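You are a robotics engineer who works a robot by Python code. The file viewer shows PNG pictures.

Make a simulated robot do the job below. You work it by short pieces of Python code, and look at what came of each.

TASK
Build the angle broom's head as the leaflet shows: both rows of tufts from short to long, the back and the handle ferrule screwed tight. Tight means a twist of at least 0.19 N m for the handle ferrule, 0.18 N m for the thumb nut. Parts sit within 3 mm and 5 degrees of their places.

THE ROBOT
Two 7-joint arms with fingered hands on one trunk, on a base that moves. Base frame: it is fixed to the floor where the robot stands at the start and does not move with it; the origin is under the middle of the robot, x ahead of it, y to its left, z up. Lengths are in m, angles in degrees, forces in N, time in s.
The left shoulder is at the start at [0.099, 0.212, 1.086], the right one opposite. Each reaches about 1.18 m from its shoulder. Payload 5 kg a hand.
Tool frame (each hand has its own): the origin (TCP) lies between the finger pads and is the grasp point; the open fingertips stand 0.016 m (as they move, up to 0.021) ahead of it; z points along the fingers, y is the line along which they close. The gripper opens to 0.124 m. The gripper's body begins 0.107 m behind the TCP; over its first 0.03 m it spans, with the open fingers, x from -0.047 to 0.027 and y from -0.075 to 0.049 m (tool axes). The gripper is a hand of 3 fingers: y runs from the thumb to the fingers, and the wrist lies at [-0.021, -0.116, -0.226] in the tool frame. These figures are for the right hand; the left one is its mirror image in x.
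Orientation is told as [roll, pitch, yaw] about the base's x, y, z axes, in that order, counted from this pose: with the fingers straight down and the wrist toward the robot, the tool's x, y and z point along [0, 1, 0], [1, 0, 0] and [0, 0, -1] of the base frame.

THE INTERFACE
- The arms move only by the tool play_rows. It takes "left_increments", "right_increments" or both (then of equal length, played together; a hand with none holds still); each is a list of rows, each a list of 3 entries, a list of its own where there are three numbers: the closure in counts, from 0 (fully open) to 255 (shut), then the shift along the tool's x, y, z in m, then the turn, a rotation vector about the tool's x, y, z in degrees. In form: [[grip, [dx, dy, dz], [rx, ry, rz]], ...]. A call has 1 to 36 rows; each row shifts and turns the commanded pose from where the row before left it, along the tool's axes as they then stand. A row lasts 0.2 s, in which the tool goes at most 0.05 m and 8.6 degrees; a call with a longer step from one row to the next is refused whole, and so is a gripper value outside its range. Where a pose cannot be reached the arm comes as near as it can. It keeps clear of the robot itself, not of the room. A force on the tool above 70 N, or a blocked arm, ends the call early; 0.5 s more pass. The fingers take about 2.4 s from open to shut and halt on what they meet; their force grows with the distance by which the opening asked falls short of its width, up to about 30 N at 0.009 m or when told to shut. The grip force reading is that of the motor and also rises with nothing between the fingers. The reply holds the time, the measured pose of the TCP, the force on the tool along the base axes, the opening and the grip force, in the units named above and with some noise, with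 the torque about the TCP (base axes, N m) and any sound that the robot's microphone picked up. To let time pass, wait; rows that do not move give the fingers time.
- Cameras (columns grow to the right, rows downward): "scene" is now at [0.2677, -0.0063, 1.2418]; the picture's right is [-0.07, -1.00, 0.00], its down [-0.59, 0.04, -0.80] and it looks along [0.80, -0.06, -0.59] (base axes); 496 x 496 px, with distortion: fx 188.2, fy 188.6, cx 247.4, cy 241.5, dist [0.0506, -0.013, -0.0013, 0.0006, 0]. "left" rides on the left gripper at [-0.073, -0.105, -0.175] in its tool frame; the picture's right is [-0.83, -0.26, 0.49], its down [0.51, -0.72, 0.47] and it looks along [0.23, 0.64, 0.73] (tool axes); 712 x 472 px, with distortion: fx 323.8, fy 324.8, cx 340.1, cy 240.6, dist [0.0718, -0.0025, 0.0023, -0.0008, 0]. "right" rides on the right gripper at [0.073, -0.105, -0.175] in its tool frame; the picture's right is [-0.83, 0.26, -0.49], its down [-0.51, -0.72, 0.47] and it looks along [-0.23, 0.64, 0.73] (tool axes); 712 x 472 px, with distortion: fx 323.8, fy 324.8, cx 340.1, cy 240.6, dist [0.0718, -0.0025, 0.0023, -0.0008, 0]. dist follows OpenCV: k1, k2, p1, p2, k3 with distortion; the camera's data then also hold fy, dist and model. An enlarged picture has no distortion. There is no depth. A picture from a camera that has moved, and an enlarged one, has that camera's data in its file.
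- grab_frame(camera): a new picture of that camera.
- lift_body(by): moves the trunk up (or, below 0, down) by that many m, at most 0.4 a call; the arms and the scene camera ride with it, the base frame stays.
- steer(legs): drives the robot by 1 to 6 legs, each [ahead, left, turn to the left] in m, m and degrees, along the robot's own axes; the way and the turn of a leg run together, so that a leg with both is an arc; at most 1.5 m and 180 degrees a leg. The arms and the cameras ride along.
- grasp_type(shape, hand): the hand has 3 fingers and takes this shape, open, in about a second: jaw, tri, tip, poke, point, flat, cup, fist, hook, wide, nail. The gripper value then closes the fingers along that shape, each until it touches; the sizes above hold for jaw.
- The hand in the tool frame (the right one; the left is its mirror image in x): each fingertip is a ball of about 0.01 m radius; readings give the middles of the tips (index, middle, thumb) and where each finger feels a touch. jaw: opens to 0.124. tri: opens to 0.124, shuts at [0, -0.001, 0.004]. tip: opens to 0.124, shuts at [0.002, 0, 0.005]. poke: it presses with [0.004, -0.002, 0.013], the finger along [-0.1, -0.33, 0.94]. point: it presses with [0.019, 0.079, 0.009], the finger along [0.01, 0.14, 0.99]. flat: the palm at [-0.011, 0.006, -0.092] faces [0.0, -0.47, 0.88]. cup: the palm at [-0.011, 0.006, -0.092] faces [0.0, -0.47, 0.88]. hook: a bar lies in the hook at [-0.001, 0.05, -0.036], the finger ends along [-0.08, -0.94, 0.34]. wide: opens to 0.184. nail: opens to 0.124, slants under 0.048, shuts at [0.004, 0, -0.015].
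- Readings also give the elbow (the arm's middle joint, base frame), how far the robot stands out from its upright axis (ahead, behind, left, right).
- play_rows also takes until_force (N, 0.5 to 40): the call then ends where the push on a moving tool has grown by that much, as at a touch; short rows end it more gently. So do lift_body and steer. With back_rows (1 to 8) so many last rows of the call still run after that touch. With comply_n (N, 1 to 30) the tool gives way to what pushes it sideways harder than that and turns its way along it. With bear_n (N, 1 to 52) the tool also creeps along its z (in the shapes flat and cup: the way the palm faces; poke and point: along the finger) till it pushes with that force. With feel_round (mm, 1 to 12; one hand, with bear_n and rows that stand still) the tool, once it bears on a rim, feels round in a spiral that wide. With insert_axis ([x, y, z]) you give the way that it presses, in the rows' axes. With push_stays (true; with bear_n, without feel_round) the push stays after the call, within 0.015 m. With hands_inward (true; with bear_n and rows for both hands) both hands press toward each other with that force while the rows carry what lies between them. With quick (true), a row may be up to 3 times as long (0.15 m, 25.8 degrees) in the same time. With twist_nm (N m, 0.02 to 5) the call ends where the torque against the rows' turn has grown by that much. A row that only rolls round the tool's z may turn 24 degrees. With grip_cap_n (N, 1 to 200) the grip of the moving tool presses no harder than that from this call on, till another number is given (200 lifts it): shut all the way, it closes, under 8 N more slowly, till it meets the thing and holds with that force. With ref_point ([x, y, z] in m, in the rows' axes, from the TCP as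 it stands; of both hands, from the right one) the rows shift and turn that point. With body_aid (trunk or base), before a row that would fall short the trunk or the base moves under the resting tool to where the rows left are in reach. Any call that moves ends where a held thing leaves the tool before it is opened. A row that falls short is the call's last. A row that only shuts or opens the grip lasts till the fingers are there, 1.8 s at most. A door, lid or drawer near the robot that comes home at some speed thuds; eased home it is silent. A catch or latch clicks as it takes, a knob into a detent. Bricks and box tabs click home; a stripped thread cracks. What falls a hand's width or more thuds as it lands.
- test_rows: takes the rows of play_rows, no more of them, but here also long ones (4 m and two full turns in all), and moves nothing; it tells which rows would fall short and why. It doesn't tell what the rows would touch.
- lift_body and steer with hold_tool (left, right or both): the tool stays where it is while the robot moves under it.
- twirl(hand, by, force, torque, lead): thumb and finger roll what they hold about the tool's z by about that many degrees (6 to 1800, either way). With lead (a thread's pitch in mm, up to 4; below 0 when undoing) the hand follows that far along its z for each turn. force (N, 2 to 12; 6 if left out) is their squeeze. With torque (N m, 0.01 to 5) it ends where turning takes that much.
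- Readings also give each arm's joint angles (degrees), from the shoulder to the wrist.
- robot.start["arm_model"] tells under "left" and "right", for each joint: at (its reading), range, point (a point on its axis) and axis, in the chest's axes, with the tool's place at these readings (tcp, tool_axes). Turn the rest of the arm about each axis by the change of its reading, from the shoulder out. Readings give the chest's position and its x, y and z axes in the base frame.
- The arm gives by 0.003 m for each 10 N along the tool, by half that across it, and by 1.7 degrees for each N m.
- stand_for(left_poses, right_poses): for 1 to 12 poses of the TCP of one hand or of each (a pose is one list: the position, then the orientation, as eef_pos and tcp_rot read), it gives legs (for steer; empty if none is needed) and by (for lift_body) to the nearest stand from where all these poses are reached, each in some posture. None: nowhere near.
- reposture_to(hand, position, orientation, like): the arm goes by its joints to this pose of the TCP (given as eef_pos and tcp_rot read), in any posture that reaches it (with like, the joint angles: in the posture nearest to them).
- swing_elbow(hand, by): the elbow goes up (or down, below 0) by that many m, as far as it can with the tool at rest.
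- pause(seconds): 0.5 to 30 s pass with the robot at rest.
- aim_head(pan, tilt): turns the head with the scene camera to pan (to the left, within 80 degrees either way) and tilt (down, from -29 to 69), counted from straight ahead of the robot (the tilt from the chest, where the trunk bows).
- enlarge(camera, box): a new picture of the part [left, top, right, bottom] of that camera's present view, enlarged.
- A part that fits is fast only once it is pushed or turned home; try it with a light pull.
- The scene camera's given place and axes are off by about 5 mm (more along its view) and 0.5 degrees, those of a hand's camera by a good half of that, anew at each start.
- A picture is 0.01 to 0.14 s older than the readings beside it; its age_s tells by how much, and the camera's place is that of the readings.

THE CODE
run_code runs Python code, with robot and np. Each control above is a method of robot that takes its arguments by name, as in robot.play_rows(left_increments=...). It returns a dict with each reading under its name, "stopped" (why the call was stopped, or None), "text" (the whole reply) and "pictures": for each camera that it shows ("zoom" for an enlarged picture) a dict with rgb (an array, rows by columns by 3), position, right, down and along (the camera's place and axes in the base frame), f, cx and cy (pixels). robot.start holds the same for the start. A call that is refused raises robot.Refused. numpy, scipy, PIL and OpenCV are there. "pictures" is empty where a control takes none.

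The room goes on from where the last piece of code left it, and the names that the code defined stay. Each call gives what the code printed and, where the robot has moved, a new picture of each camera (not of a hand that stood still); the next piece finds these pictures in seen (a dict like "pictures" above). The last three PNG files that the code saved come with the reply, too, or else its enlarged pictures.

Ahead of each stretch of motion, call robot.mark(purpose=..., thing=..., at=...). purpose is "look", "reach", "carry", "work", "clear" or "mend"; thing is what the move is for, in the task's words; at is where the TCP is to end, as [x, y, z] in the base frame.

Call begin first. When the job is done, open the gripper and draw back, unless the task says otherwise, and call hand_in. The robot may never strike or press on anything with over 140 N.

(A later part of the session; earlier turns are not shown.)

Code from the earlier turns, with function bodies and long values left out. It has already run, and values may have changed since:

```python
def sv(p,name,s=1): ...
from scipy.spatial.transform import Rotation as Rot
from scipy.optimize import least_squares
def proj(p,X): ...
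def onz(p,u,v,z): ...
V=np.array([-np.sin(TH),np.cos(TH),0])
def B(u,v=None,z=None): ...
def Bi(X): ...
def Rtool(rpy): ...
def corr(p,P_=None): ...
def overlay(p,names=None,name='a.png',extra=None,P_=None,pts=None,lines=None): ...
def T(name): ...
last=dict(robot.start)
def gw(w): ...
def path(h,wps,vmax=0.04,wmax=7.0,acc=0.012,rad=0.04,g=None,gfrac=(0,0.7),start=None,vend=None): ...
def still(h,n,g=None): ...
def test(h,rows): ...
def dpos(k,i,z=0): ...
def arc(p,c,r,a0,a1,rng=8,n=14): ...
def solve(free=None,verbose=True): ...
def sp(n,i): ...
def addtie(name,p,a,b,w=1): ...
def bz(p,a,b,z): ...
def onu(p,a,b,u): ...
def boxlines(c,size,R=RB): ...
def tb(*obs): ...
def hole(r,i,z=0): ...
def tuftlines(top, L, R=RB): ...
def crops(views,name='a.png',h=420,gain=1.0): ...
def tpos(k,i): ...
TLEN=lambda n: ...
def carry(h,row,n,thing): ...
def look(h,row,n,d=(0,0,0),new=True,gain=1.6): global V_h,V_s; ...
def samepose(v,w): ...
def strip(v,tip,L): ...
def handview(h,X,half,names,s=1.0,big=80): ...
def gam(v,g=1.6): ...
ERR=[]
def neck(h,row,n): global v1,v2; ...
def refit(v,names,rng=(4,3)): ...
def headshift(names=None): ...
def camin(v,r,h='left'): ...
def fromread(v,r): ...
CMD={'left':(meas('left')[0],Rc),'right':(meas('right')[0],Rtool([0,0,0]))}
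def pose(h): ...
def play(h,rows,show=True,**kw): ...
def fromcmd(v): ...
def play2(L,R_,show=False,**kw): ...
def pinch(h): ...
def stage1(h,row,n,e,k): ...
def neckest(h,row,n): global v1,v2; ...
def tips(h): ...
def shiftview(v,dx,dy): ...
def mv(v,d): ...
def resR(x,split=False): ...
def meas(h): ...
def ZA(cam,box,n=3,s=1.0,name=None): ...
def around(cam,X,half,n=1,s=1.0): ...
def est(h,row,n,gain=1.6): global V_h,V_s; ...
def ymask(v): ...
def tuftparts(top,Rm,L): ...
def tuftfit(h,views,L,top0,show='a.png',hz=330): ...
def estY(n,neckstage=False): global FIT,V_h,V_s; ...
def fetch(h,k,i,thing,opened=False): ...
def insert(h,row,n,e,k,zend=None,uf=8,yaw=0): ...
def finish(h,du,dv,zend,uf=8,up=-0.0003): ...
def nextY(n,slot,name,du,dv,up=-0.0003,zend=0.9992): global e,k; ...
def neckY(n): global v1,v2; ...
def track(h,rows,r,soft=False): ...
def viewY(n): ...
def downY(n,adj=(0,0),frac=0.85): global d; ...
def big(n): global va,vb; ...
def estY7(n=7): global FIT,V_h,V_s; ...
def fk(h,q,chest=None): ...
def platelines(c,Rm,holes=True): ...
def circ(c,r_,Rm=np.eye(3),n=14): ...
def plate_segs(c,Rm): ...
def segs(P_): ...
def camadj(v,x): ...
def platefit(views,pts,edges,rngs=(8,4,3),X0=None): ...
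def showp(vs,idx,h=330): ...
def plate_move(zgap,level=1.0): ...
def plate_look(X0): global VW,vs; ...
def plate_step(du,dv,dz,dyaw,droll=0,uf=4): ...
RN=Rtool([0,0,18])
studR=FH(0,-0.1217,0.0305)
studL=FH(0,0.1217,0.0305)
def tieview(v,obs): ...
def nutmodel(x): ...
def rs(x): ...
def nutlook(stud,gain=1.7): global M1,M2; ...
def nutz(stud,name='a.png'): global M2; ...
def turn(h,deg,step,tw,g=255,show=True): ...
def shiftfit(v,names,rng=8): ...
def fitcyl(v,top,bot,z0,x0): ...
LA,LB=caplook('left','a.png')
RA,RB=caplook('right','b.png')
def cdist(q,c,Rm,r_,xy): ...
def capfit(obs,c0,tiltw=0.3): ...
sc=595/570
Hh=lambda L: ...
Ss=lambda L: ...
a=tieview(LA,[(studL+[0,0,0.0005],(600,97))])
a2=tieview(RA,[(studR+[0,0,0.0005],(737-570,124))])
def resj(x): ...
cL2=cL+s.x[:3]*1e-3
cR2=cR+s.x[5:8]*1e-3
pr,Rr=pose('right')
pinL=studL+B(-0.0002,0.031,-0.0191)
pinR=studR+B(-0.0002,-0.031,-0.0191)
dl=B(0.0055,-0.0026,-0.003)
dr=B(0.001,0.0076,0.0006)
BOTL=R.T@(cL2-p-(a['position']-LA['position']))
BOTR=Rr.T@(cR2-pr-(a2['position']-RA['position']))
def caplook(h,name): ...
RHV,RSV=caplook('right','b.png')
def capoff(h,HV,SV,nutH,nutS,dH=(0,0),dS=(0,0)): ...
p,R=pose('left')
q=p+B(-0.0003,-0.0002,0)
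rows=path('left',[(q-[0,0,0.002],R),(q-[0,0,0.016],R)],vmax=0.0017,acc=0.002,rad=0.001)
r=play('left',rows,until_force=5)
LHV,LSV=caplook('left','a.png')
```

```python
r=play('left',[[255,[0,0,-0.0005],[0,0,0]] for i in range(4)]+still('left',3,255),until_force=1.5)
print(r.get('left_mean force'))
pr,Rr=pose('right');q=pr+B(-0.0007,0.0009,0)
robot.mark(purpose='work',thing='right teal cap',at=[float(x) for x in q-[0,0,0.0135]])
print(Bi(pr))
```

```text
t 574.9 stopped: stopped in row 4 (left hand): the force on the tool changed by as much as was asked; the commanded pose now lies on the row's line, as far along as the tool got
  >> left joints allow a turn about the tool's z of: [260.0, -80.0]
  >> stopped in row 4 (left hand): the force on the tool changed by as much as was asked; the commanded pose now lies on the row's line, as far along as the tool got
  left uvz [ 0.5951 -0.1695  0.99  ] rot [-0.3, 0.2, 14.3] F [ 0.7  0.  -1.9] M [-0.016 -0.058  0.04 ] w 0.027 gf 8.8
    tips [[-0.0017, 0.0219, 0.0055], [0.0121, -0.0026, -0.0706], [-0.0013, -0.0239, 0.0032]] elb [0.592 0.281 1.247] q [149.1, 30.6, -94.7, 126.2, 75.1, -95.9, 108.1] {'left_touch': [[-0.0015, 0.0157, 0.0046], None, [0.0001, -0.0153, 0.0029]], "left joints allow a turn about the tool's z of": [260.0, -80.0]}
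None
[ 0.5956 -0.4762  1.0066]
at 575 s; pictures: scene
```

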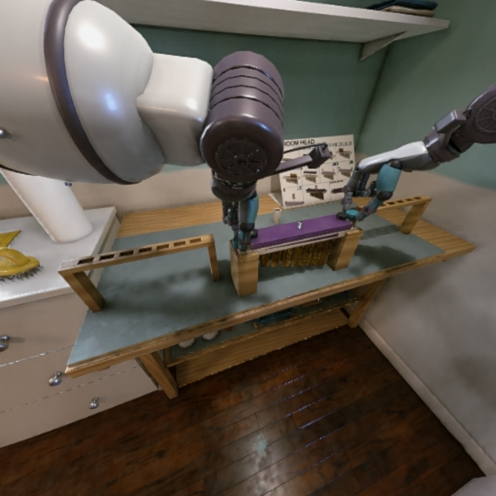

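```python
rows=path('right',[(q-[0,0,0.001],Rr),(q-[0,0,0.016],Rr)],vmax=0.0017,acc=0.002,rad=0.0008)
z0=last['right_eef_pos'][2]
r=play2(still('left',1,gw(0.042)),rows,until_force=5,show=True)
print('down',(z0-r['right_eef_pos'][2])*1000)
RHV,RSV=caplook('right','b.png')
```

```text
t 577.4 stopped: None
  >> left joints allow a turn about the tool's z of: [260.0, -80.0]
  >> right joints allow a turn about the tool's z of: [160.0, -190.0]
  left uvz [ 0.5937 -0.1698  0.9909] rot [-0.3, 0.2, 14.3] F [-0.7  0.3 -0.2] M [-0.024  0.027  0.   ] w 0.0421 gf 0.2
    tips [[-0.0008, 0.0307, 0.0058], [0.0118, -0.005, -0.0578], [-0.0001, -0.0316, 0.004]] elb [0.592 0.281 1.247] q [149.1, 30.7, -94.6, 126.3, 75.1, -95.9, 108.1] {"left joints allow a turn about the tool's z of": [260.0, -80.0]}
  right uvz [ 0.5934 -0.478   0.9907] rot [14.5, -0.3, 15.0] F [ 0.1 -0.4  3.1] M [-0.031  0.039  0.   ] w 0.0255 gf 8.6
    tips [[0.0018, 0.0206, 0.0046], [-0.0121, -0.0031, -0.0718], [0.0005, -0.0247, 0.0034]] elb [ 0.086 -0.708  1.058] q [110.2, 72.9, -55.5, 114.8, 88.5, -69.9, 31.0] {'right_touch': [[0.0021, 0.0152, 0.0045], None, [0.0005, -0.0172, 0.0037]], "right joints allow a turn about the tool's z of": [160.0, -190.0]}
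down 15.199999999999992
at 577 s; pictures: scene, right, left, b.png
```

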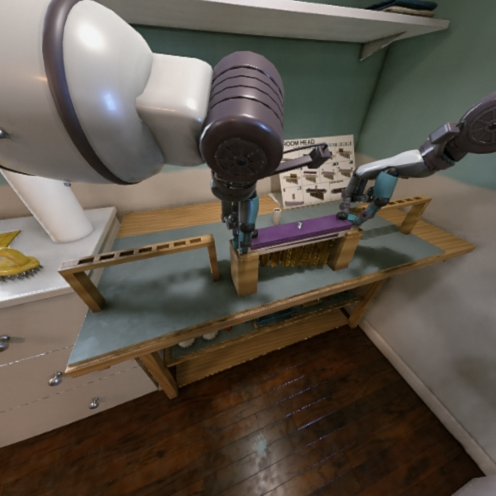

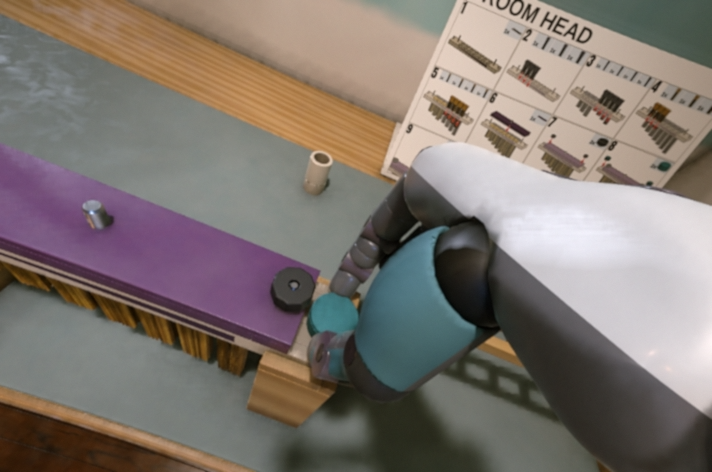

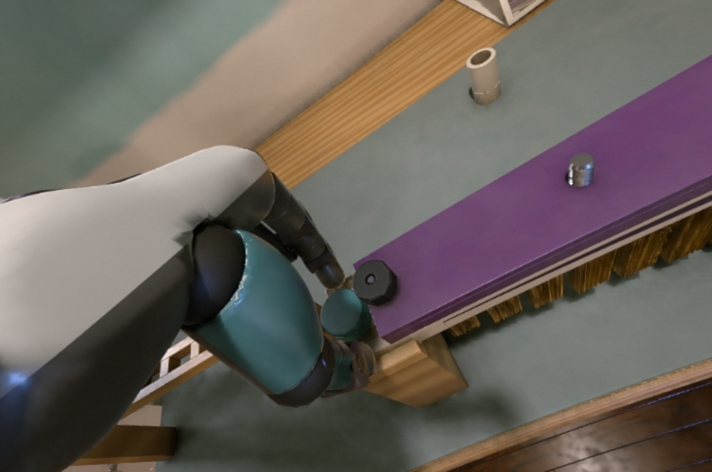

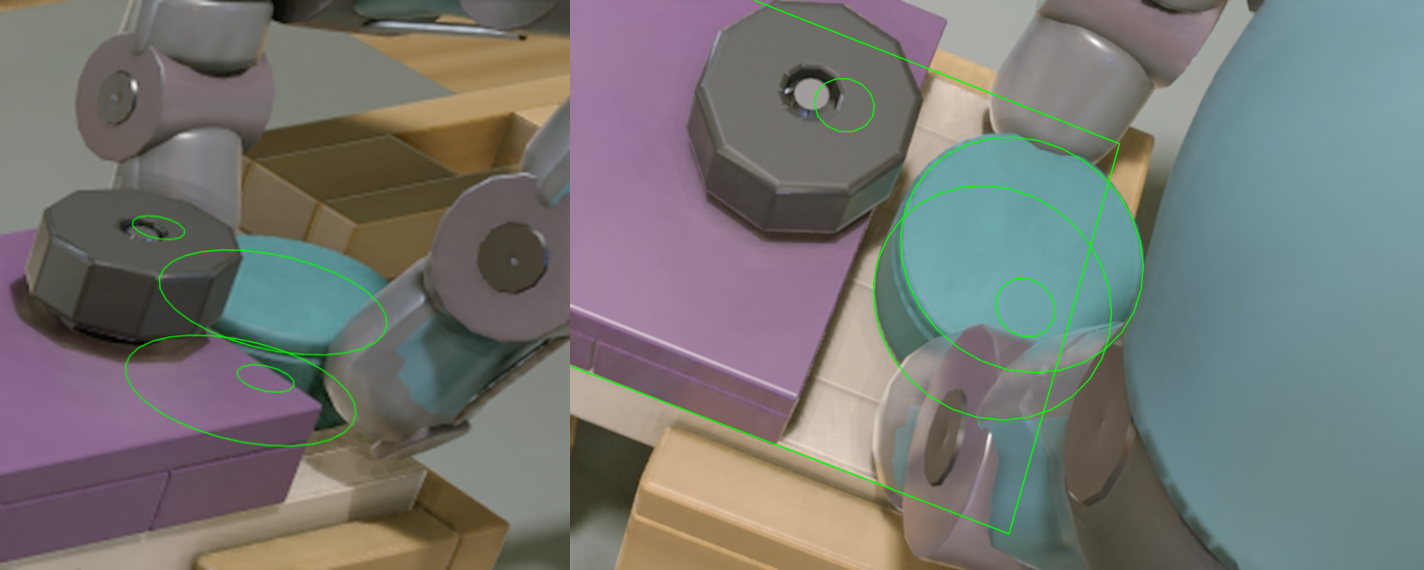

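```python
pr,Rr=pose('right')
d=[float(x) for x in Rr.T@np.array([0,0,-0.001])]
r=play('right',[[255,d,[0,0,0]] for i in range(4)],until_force=5)
RHV,RSV=caplook('right','b.png')
```

```text
t 578.4 stopped: None
  >> right joints allow a turn about the tool's z of: [160.0, -190.0]
  >> heard: snap
  right uvz [ 0.5941 -0.4784  0.9897] rot [14.6, -0.3, 15.0] F [-0.1 -1.4  7.4] M [ 0.019 -0.005  0.01 ] w 0.0255 gf 8.7
    tips [[0.0018, 0.0206, 0.0046], [-0.0121, -0.0031, -0.0718], [0.0005, -0.0247, 0.0034]] elb [ 0.086 -0.709  1.057] q [109.9, 72.9, -55.5, 114.9, 88.4, -69.7, 31.0] {'right_touch': [[0.002, 0.0153, 0.0051], None, [0.0012, -0.0172, 0.0033]], "right joints allow a turn about the tool's z of": [160.0, -190.0]}
at 578 s; pictures: scene, b.png
```

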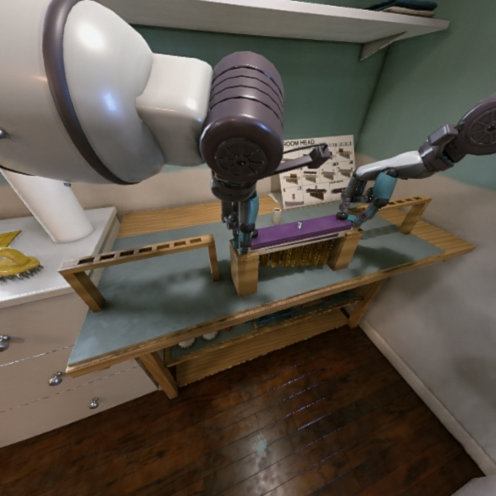

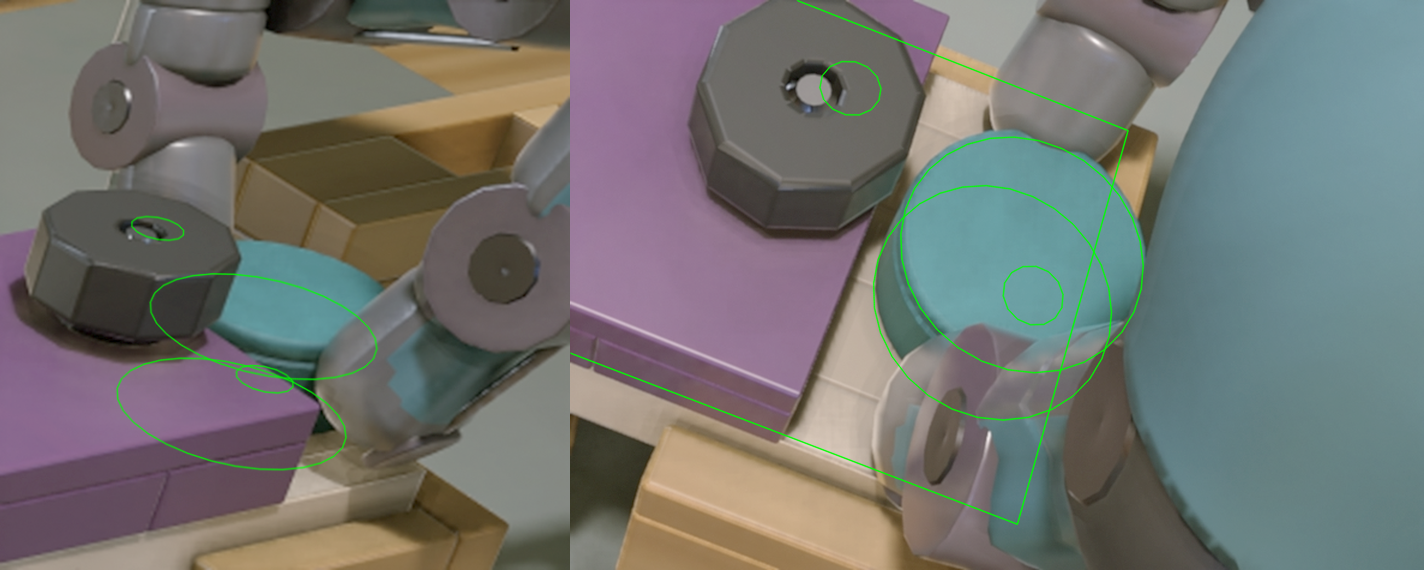

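```python
d=lambda mm:[float(x) for x in Rr.T@np.array([0,0,mm*1e-3])]
r=play('right',[[255,d(1.2),[0,0,0]] for i in range(3)],show=False);print(r['right_wrist_force'],r['right_eef_pos'])
r=play('right',[[255,d(0.5),[0,0,0]] for i in range(5)],until_force=1.5+max(0,r['right_wrist_force'][2]))
F1=around('left',T('fer'),30,n=2,s=1.0);F2=around('right',T('fer'),30,n=2,s=1.0);F3=around('scene',T('fer')-[0,0,0.02],14,n=2,s=1.0)
fe=T('fer');LL=circ(fe,0.0155)+circ(fe-[0,0,0.057],0.0155)
crops([overlay(gam(v,1.2),[],None,lines=LL) for v in(F1,F2,F3)],'a.png',h=380)
```

```text
[0.1, 0.4, 2.2] [0.6968, -0.3077, 0.9917]
t 580.4 stopped: None
  >> right joints allow a turn about the tool's z of: [160.0, -190.0]
  right uvz [ 0.5944 -0.4783  0.9913] rot [14.5, 0.0, 15.0] F [ 0.4  0.7 -1.4] M [ 0.021 -0.037 -0.01 ] w 0.0257 gf 8.8
    tips [[0.0018, 0.0206, 0.0046], [-0.0121, -0.0031, -0.0718], [0.0005, -0.0247, 0.0034]] elb [ 0.088 -0.71   1.053] q [110.1, 72.9, -55.3, 114.8, 88.6, -70.1, 31.0] {'right_touch': [[0.0025, 0.0146, 0.0054], None, [0.0015, -0.0168, 0.0036]], "right joints allow a turn about the tool's z of": [160.0, -190.0]}
at 580 s; pictures: scene, a.png
```

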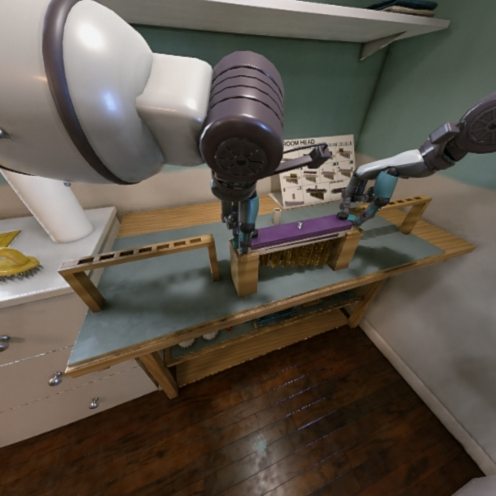

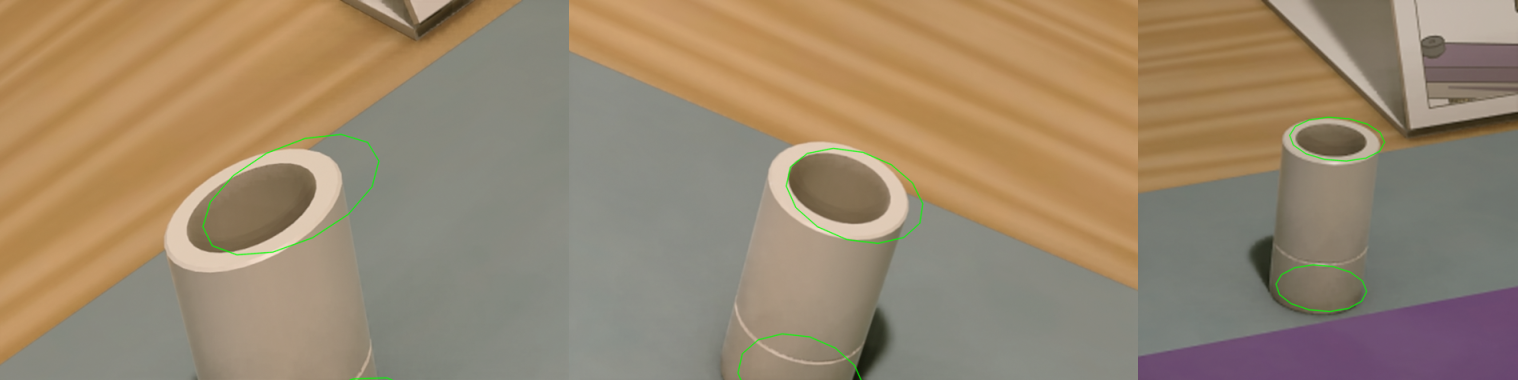

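```python
k=F3['rgb'].shape[0]/380;FE=onz(corr(F3),(1330-1138)*k,141*k,0.8915);print(Bi(FE),'leaflet corner',bz(F3,(1407-1138)*k,132*k,0.8343))
robot.mark(purpose='clear',thing='right teal cap',at=[float(x) for x in B(0.53,-0.60,1.08)])
r=play('right',still('right',1,gw(0.044)),show=False)
CMD['right']=(meas('right')[0],pose('right')[1])
p,R=pose('left');pr,Rr=pose('right')
hovF=np.r_[FE[:2],0.93]+B(-0.002,0.001,0)
robot.mark(purpose='reach',thing='handle ferrule',at=[float(x) for x in hovF])
L=path('left',[(p+B(0,0.002,0.075),R),(B(0.80,-0.35,1.05),RN),(hovF+[0,0,0.07],RN),(hovF,RN)],vmax=0.036,acc=0.008,rad=[0.04,0.05,0.04],g=gw(0.056),gfrac=(0.2,0.8),vend=0.003)
Rr_=path('right',[(pr+B(0,-0.008,0.05),Rr),(B(0.53,-0.60,1.08),Rtool([10,0,25]))],vmax=0.025,acc=0.006,rad=0.025,g=gw(0.07),gfrac=(0.3,1))
print(len(L),len(Rr_));print(robot.test_rows(left_increments=L+still('left',max(0,len(Rr_)-len(L))),right_increments=Rr_+still('right',max(0,len(L)-len(Rr_))))['text'])
```

```text
[ 0.861  -0.4028  0.8915] leaflet corner [ 0.9562 -0.4878  0.8343]
19 12
every row is in reach
left fingertips at the last pose, as now bent (base frame): [[0.961, -0.165, 0.925], [0.923, -0.163, 0.987], [0.901, -0.182, 0.926]]
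right fingertips at the last pose, as now bent (base frame): [[0.693, -0.43, 1.075], [0.67, -0.466, 1.135], [0.636, -0.458, 1.076]]
at 582 s; pictures: scene, right
```

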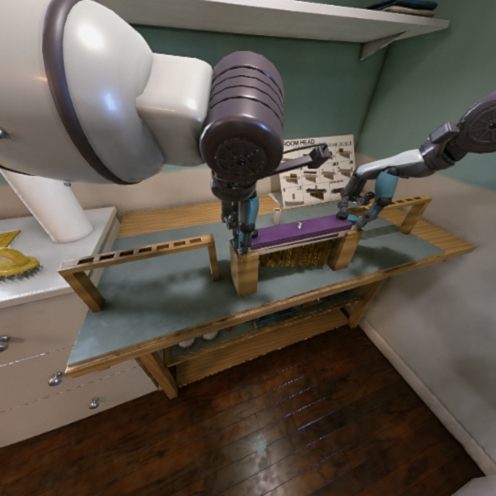

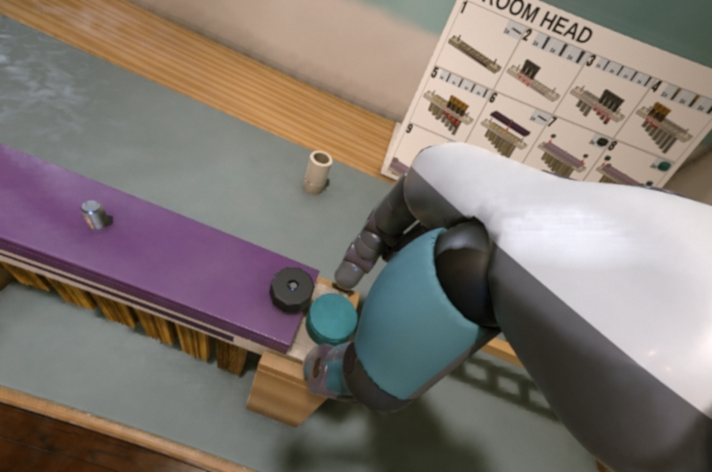

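```python
r=play2(L+still('left',1,gw(0.056)),Rr_,show=True)
F1=around('left',FE-[0,0,0.02],70,n=2,s=1.2);F3=around('scene',FE-[0,0,0.01],20,n=2,s=1.2)
LL=circ(FE,0.0158,n=30)+circ(FE-[0,0,0.057],0.0158,n=30)
crops([overlay(gam(v,1.2),[],None,lines=LL) for v in(F1,F3)],'a.png',h=570)
```

```text
t 586.2 stopped: None
  >> left joints allow a turn about the tool's z of: [120.0, -50.0]
  >> right joints allow a turn about the tool's z of: [110.0, -90.0]
  left uvz [ 0.854  -0.4075  0.9305] rot [-0.1, 0.2, 17.1] F [0.3 0.3 0.5] M [ 0.031 -0.039 -0.02 ] w 0.0539 gf 0.1
    tips [[-0.0006, 0.0371, 0.0047], [0.0116, -0.0044, -0.0563], [0.0, -0.0372, 0.0045]] elb [0.598 0.029 1.17 ] q [137.0, 0.9, -99.2, 63.3, 67.2, -80.4, 82.3] {"left joints allow a turn about the tool's z of": [120.0, -50.0]}
  right uvz [ 0.5277 -0.6015  1.0791] rot [9.4, 0.1, 25.1] F [ 0.8 -0.   0.4] M [0.017 0.026 0.03 ] w 0.0695 gf 0.2
    tips [[0.0006, 0.0436, 0.0049], [-0.0121, -0.0037, -0.057], [-0.0002, -0.0456, 0.004]] elb [ 0.036 -0.712  1.089] q [115.4, 79.1, -50.9, 103.3, 102.8, -81.1, 4.3] {"right joints allow a turn about the tool's z of": [110.0, -90.0]}
at 586 s; pictures: scene, right, left, a.png
```

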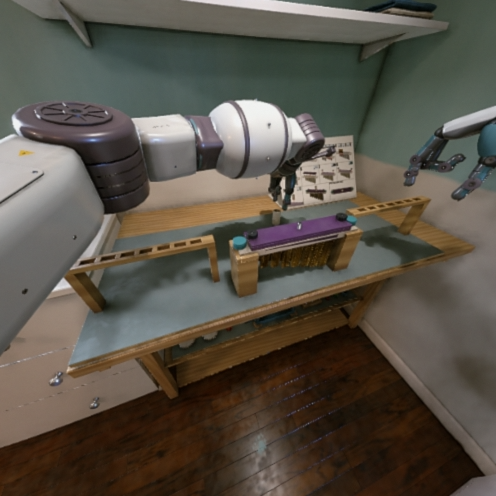

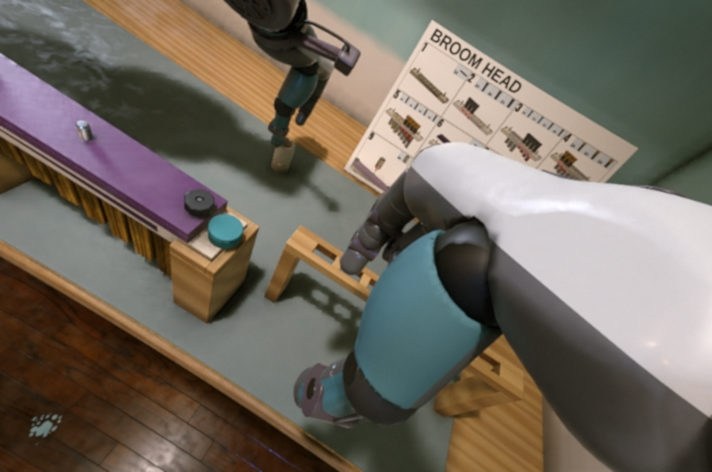

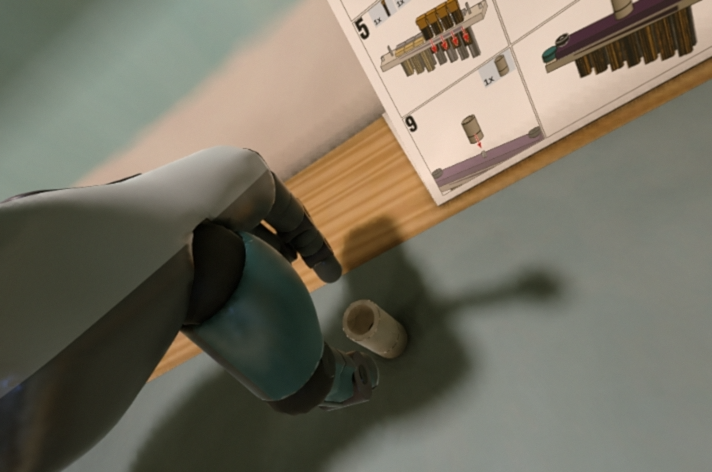

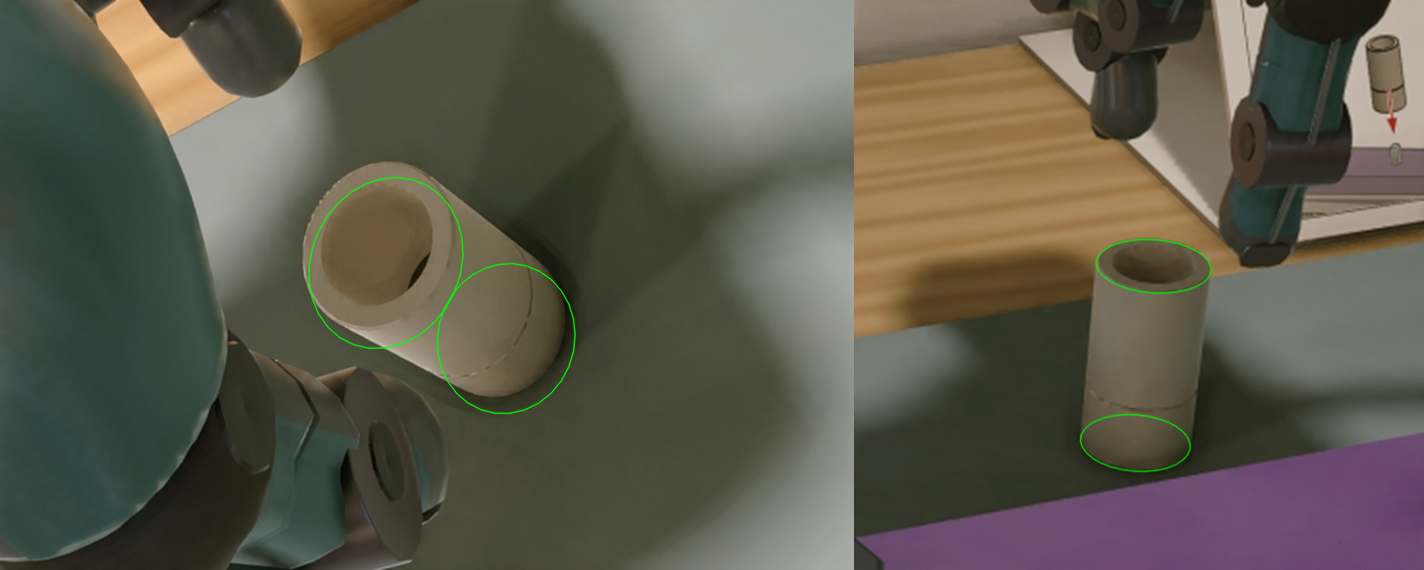

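```python
p,R=pose('left');X=onz(corr(F1),377,244,0.8915);print(Bi(X),Bi(p),R.T@(X-p),ERR[-2:])
FREL=np.array([-0.0004,-0.0006,0])
gf_=X-R@FREL;gf_[2]=0.8875
robot.mark(purpose='reach',thing='handle ferrule',at=[float(x) for x in gf_])
rows=path('left',[(gf_+[0,0,0.022],R),(gf_,R)],vmax=0.005,acc=0.003,rad=0.012,g=gw(0.044),gfrac=(0.3,1))
print(len(rows),test('left',rows))
r=play('left',rows+still('left',2,gw(0.044)),until_force=2)
F1=around('left',X-[0,0,0.02],70,n=2,s=1.2);F3=around('scene',FE-[0,0,0.01],20,n=2,s=1.2)
p,R=pose('left');c=p+R@FREL;c[2]=0.8915
LL=circ(c,0.0158,n=30)+circ(c-[0,0,0.057],0.0158,n=30)
crops([overlay(gam(v,1.4),[],None,lines=LL) for v in(F1,F3)],'a.png',h=570)
```

```text
[ 0.8644 -0.4025  0.8915] [ 0.8577 -0.4032  0.9302] [0.0004 0.0067 0.0387] [(586.2, 'l', (-3.9, -4.2, 0.5)), (586.2, 'r', (-1.3, 1.1, -0.1))]
11 every row is in reach
left fingertips at the last pose, as now bent (base frame): [[0.973, -0.159, 0.882], [0.931, -0.16, 0.944], [0.902, -0.181, 0.884]]
t 589.0 stopped: None
  >> left joints allow a turn about the tool's z of: [110.0, -50.0]
  left uvz [ 0.8614 -0.4067  0.8874] rot [-0.1, 0.2, 17.1] F [-0.2  0.1  0.4] M [-0.012 -0.007 -0.02 ] w 0.0443 gf 0.2
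    tips [[-0.0012, 0.0326, 0.005], [0.0134, -0.0049, -0.0554], [0.0002, -0.0323, 0.0027]] elb [0.602 0.028 1.15 ] q [134.7, 0.8, -101.0, 62.7, 65.8, -77.9, 83.4] {'left_mean force': [0.28, 0.32, -0.13], "left joints allow a turn about the tool's z of": [110.0, -50.0]}
at 589 s; pictures: scene, left, a.png
```

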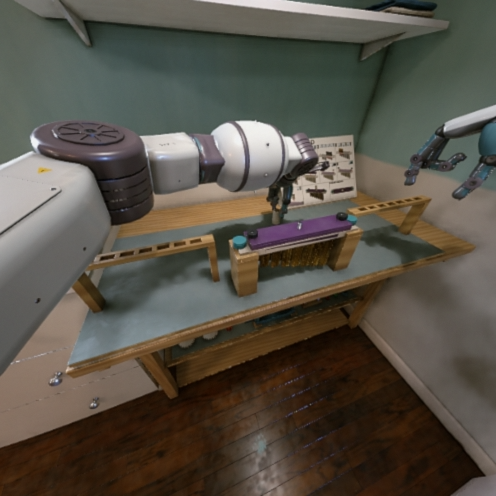

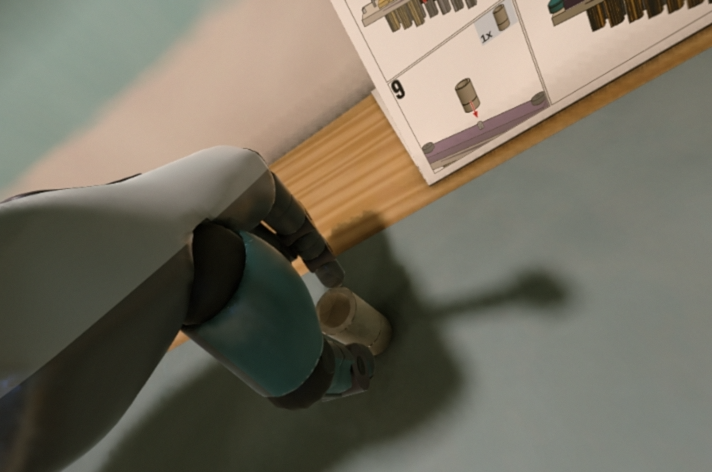

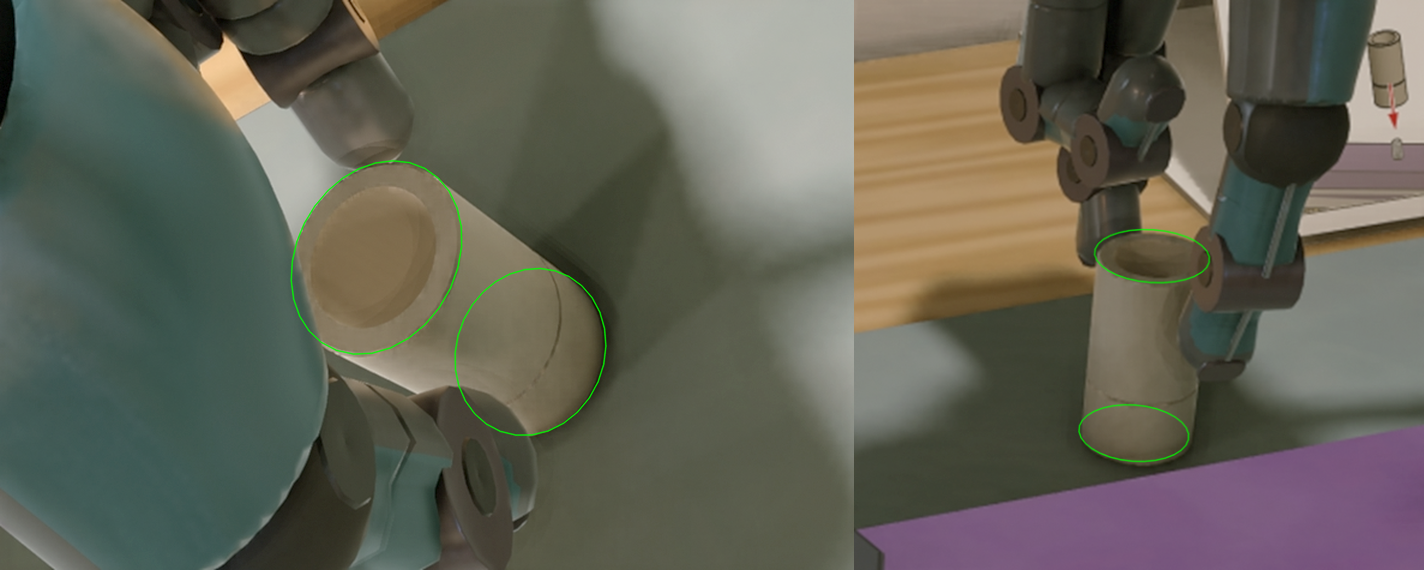

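```python
r=play('left',still('left',5,255),grip_cap_n=9)
F1=around('left',X-[0,0,0.02],70,n=2,s=1.2)
p,R=pose('left');c=p+R@FREL;c[2]=0.8915
LL=circ(c,0.0158,n=30)+circ(c-[0,0,0.057],0.0158,n=30)
sv(overlay(gam(F1,1.4),[],None,lines=LL),'a.png')
CS=(studL+studR)/2;CS[2]=0.9894;print(Bi(CS))
```

```text
t 591.3 stopped: None
  >> left joints allow a turn about the tool's z of: [110.0, -50.0]
  left uvz [ 0.8616 -0.4067  0.8876] rot [-0.1, 0.2, 17.1] F [-0.   0.3  0.7] M [ 0.048 -0.013  0.02 ] w 0.024 gf 8.5
    tips [[-0.0024, 0.0221, 0.0062], [0.0121, -0.0043, -0.0699], [-0.0005, -0.0245, 0.0044]] elb [0.602 0.028 1.15 ] q [134.7, 0.8, -101.0, 62.7, 65.8, -77.9, 83.4] {'left_mean force': [0.22, 0.02, 0.04], 'left_touch': [[0.0005, 0.0154, 0.0055], None, [0.0011, -0.0158, 0.0047]], "left joints allow a turn about the tool's z of": [110.0, -50.0]}
[ 0.5937 -0.325   0.9894]
at 591 s; pictures: scene, left, a.png
```

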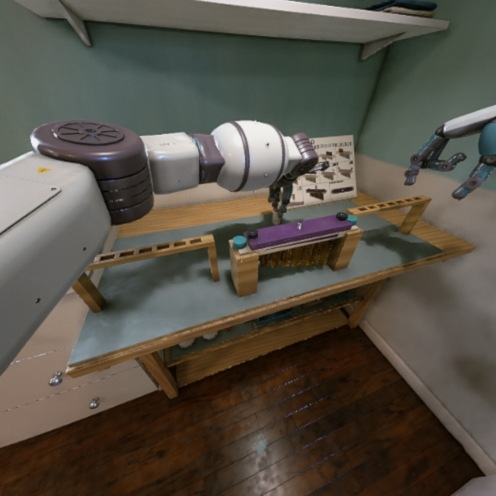

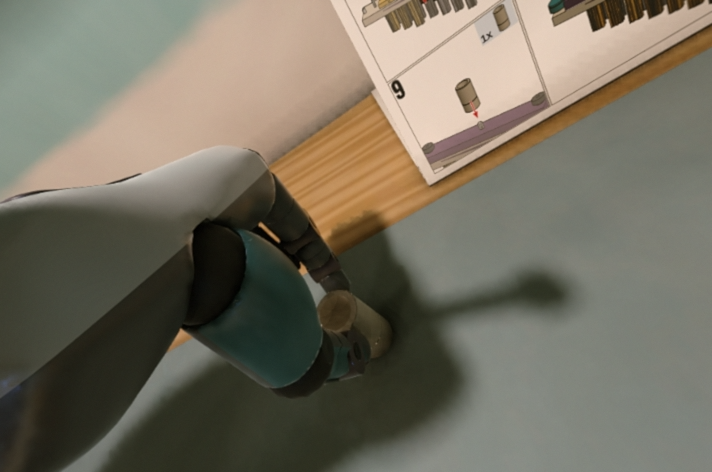

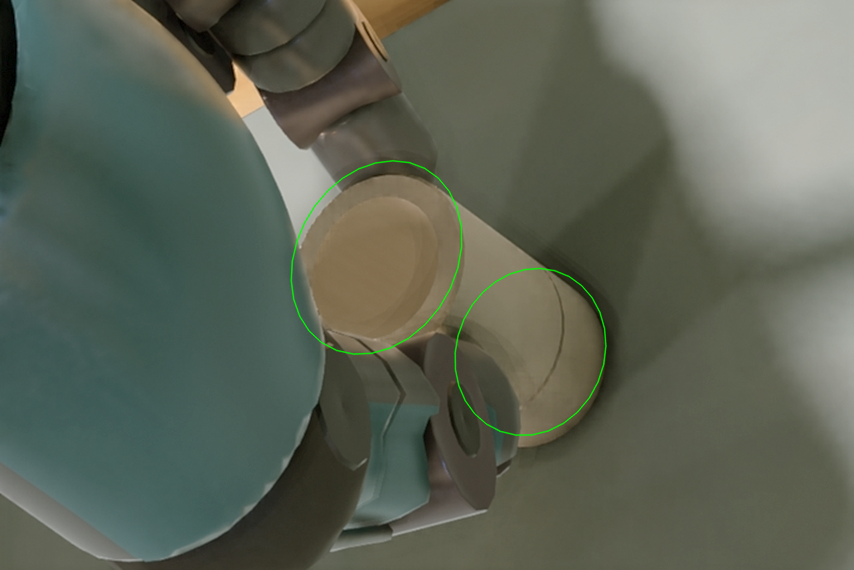

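```python
p,R=pose('left')
FBOT=np.array([0.0002,-0.0022,p[2]-0.8343])
hv=CS+[0,0,0.015+0.007]-RN@FBOT+B(0.001,0.001,0)
robot.mark(purpose='carry',thing='handle ferrule',at=[float(x) for x in hv])
rows=path('left',[(p+B(-0.02,0.005,0.215),R),(hv+B(0.01,0,0.04),RN),(hv,RN)],vmax=0.036,acc=0.008,rad=[0.10,0.035],vend=0.002)
print(len(rows),test('left',rows))
r=play('left',rows+still('left',3))
def ferlook():
    p,R=pose('left');c=p+R@FBOT
    A=around('left',c+[0,0,0.01],70,n=2,s=1.2);S_=around('scene',CS+[0,0,0.04],24,n=3,s=1.2);Rv=around('right',CS+[0,0,0.035],55,n=2,s=1.2)
    LL=circ(c,0.0158,n=30)+circ(c-R[:,2]*0.057,0.0158,n=30)+circ(CS,0.005)+circ(CS+[0,0,0.015],0.004)
    sv(overlay(gam(A,1.3),[],None,lines=LL),'a.png');sv(overlay(gam(S_,1.3),[],None,lines=LL),'b.png');sv(overlay(gam(Rv,1.3),[],None,lines=LL),'c.png')
    return A,S_,Rv
FA,FS,FR=ferlook()
```

```text
18 every row is in reach
left fingertips at the last pose, as now bent (base frame): [[0.681, -0.154, 1.059], [0.653, -0.148, 1.135], [0.636, -0.166, 1.061]]
t 595.7 stopped: None
  >> left joints allow a turn about the tool's z of: [250.0, -90.0]
  left uvz [ 0.597  -0.3234  1.0653] rot [-0.1, 0.2, 17.1] F [ 0.7 -0.6 -0.4] M [ 0.017  0.026 -0.03 ] w 0.0249 gf 9.0
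    tips [[-0.002, 0.0208, 0.0045], [0.0115, -0.0028, -0.0714], [0.0007, -0.0249, 0.0028]] elb [0.583 0.127 1.292] q [151.6, 11.5, -90.5, 104.4, 80.1, -100.0, 106.8] {'left_mean force': [0.42, 0.2, -0.43], 'left_touch': [[0.0001, 0.0154, 0.0051], None, [0.0027, -0.0174, 0.0029]], "left joints allow a turn about the tool's z of": [250.0, -90.0]}
at 596 s; pictures: scene, left, a.png, b.png, c.png
```

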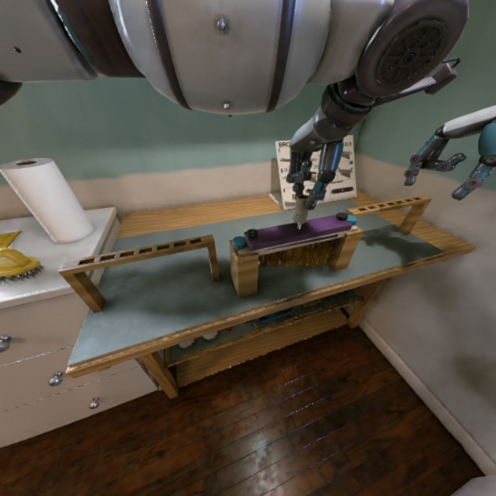

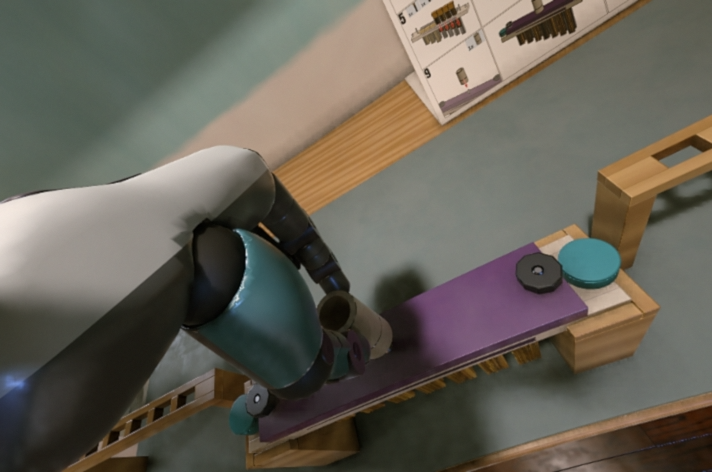

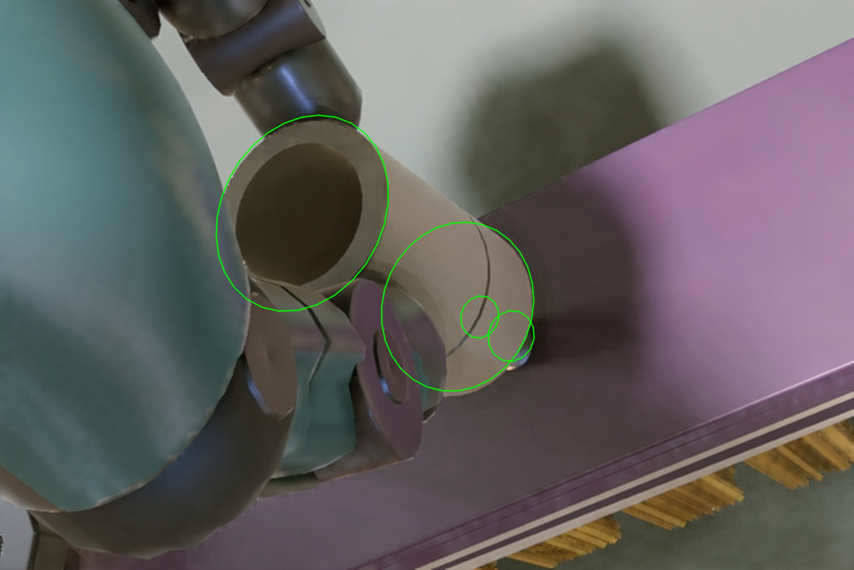

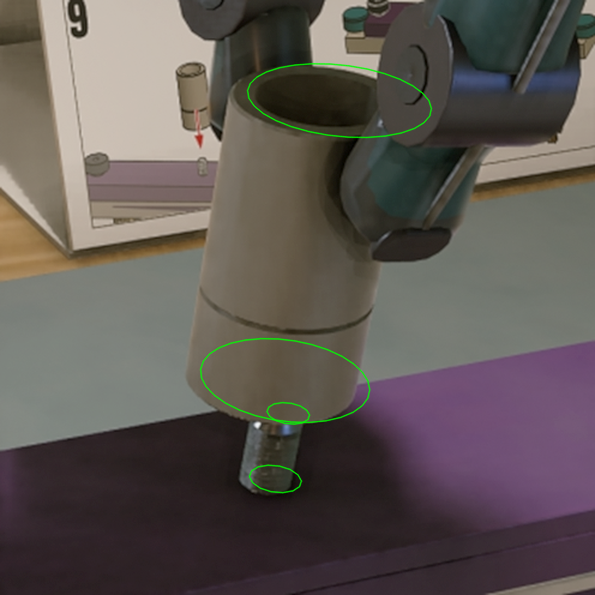

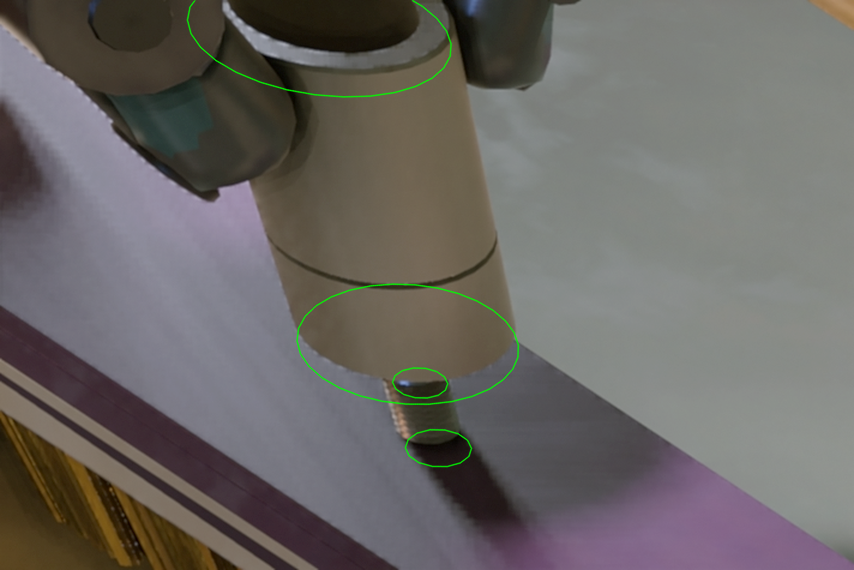

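```python
b=tieview(FS,[(CS,(265,480.5))]);a2=tieview(FR,[(CS,(428,425.5))])
OF=[(b,'top',[(229,100),(250,76),(300,66),(345,72),(260,127),(320,141)]),(b,'gr',[(201,290),(240,320),(300,332),(345,328),(372,308)]),(b,'bot',[(187,375),(205,402),(250,421),(300,423),(340,412),(357,392)]),
    (a2,'top',[(240,32),(290,64),(350,72),(410,66),(447,37)]),(a2,'gr',[(268,238),(310,272),(390,288),(460,278),(497,240)]),(a2,'bot',[(298,335),(330,362),(380,377),(450,378),(495,362),(516,330)])]
def ferfit(OF,c0):
    def res(x):
        c=c0+x[:3]*1e-3;Rm=Rot.from_rotvec([x[3],x[4],0],degrees=True).as_matrix();o=[]
        for v,kind,xy in OF:
            h={'top':x[5],'gr':x[6],'bot':0}[kind]*1e-3;o+=list(cdist(corr(v),c+Rm[:,2]*h,Rm,x[7]*1e-3,xy))
        return np.array(o)
    s=least_squares(res,[0,0,0,0,0,56,17,15.7]);c=c0+s.x[:3]*1e-3;Rm=Rot.from_rotvec([s.x[3],s.x[4],0],degrees=True).as_matrix()
    print('bottom rel stud base',(Bi(c-CS)*1000).round(1),'axis',np.degrees(Bi(Rm[:,2])[:2]).round(1),'dims',s.x[5:].round(1),'rms',np.sqrt((s.fun**2).mean()).round(1));return c,Rm
cF,RF=ferfit(OF,CS+[0,0,0.022])
print(Bi(pose('left')[0]),Bi(meas('left')[0]))
```

```text
scene shift [-0.7 -1.6  0.6] res 0.0
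right shift [-0.9 -2.5 -3. ] res 0.1
bottom rel stud base [ 2.3  1.3 21.3] axis [1.3 0. ] dims [56.7 18.9 15.8] rms 2.4
[ 0.5972 -0.3237  1.0647] [ 0.598  -0.3219  1.0653]
at 596 s; pictures: none, as the robot has not moved
```

```python
LL=circ(cF,0.0158,RF,30)+circ(cF+RF[:,2]*0.0567,0.0158,RF,30)+circ(cF+RF[:,2]*0.0189,0.0158,RF,30)+circ(CS,0.005,n=24)+circ(CS+[0,0,0.0138],0.005,n=24)
sv(np.hstack([overlay(gam(b,1.5),[],None,lines=LL)[25:595,120:480],overlay(gam(a2,1.5),[],None,lines=LL)[:,180:620]]),'a.png',1.5)
```

```text
at 596 s; pictures: a.png
```

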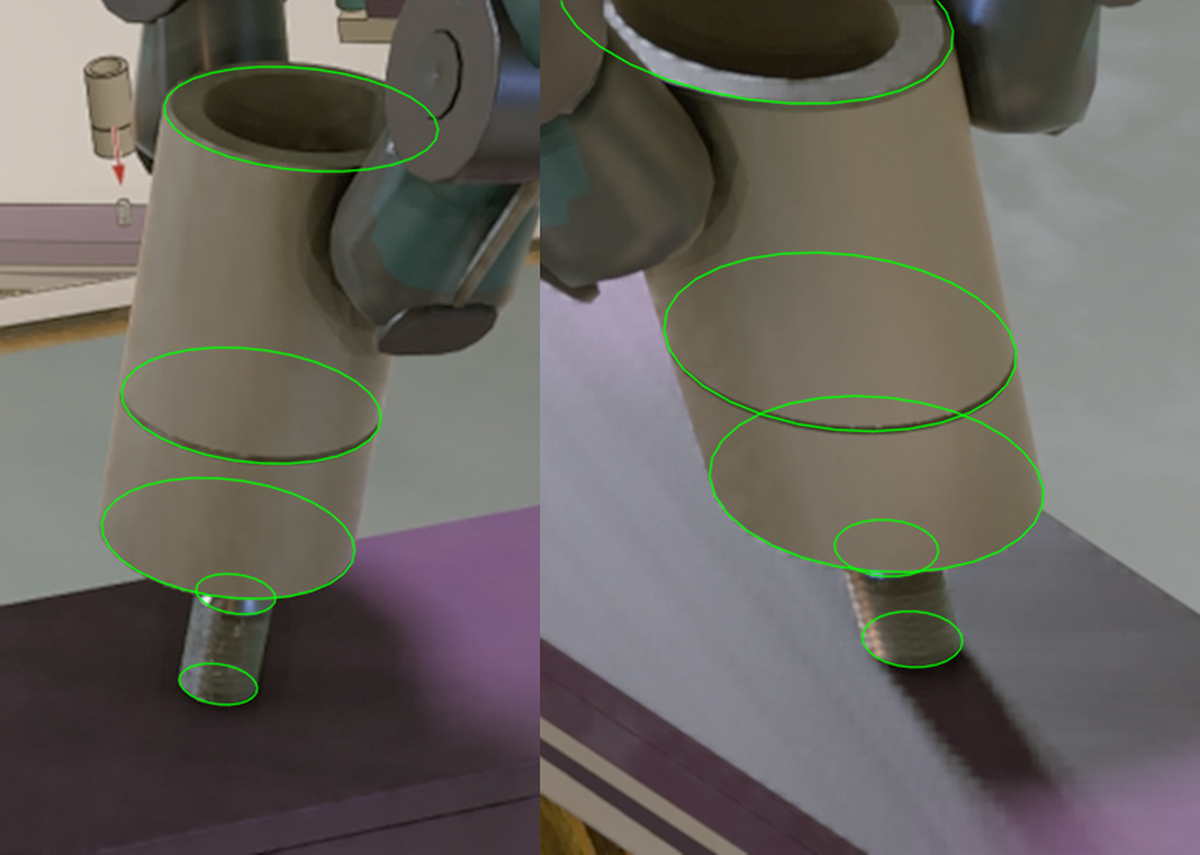

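```python
p,R=pose('left');c=p+R@FBOT
R2=Rot.from_rotvec(-V*0.9,degrees=True).as_matrix()@R;print(np.degrees(Bi(-R2[:,2])[:2]))
q=c+B(-0.0023,-0.0013,0)-R2@FBOT
robot.mark(purpose='carry',thing='handle ferrule',at=[float(x) for x in q-[0,0,0.018]])
rows=path('left',[(q-[0,0,0.003],R2),(q-[0,0,0.021],R2)],vmax=0.002,acc=0.002,rad=0.0015)
z0=last['left_eef_pos'][2]
r=play('left',rows,until_force=2.5);print('down',(z0-r['left_eef_pos'][2])*1000)
FA,FS,FR=ferlook()
```

```text
[-0.9 -0. ]
t 598.6 stopped: stopped in row 12 (left hand): the force on the tool changed by as much as was asked; the commanded pose now lies on the row's line, as far along as the tool got
  >> left joints allow a turn about the tool's z of: [250.0, -90.0]
  >> stopped in row 12 (left hand): the force on the tool changed by as much as was asked; the commanded pose now lies on the row's line, as far along as the tool got
  left uvz [ 0.5938 -0.3247  1.0486] rot [-0.5, -0.8, 17.0] F [0.3 0.5 0.2] M [-0.004  0.022 -0.04 ] w 0.025 gf 9.0
    tips [[-0.0022, 0.0225, 0.0048], [0.0115, -0.0028, -0.0714], [0.0007, -0.0249, 0.0028]] elb [0.586 0.124 1.282] q [150.6, 11.3, -91.2, 105.9, 78.4, -99.7, 108.6] {'left_touch': [[-0.0001, 0.0153, 0.005], None, [0.0008, -0.0159, 0.003]], "left joints allow a turn about the tool's z of": [250.0, -90.0]}
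down 16.69999999999994
at 599 s; pictures: scene, left, a.png, b.png, c.png
```

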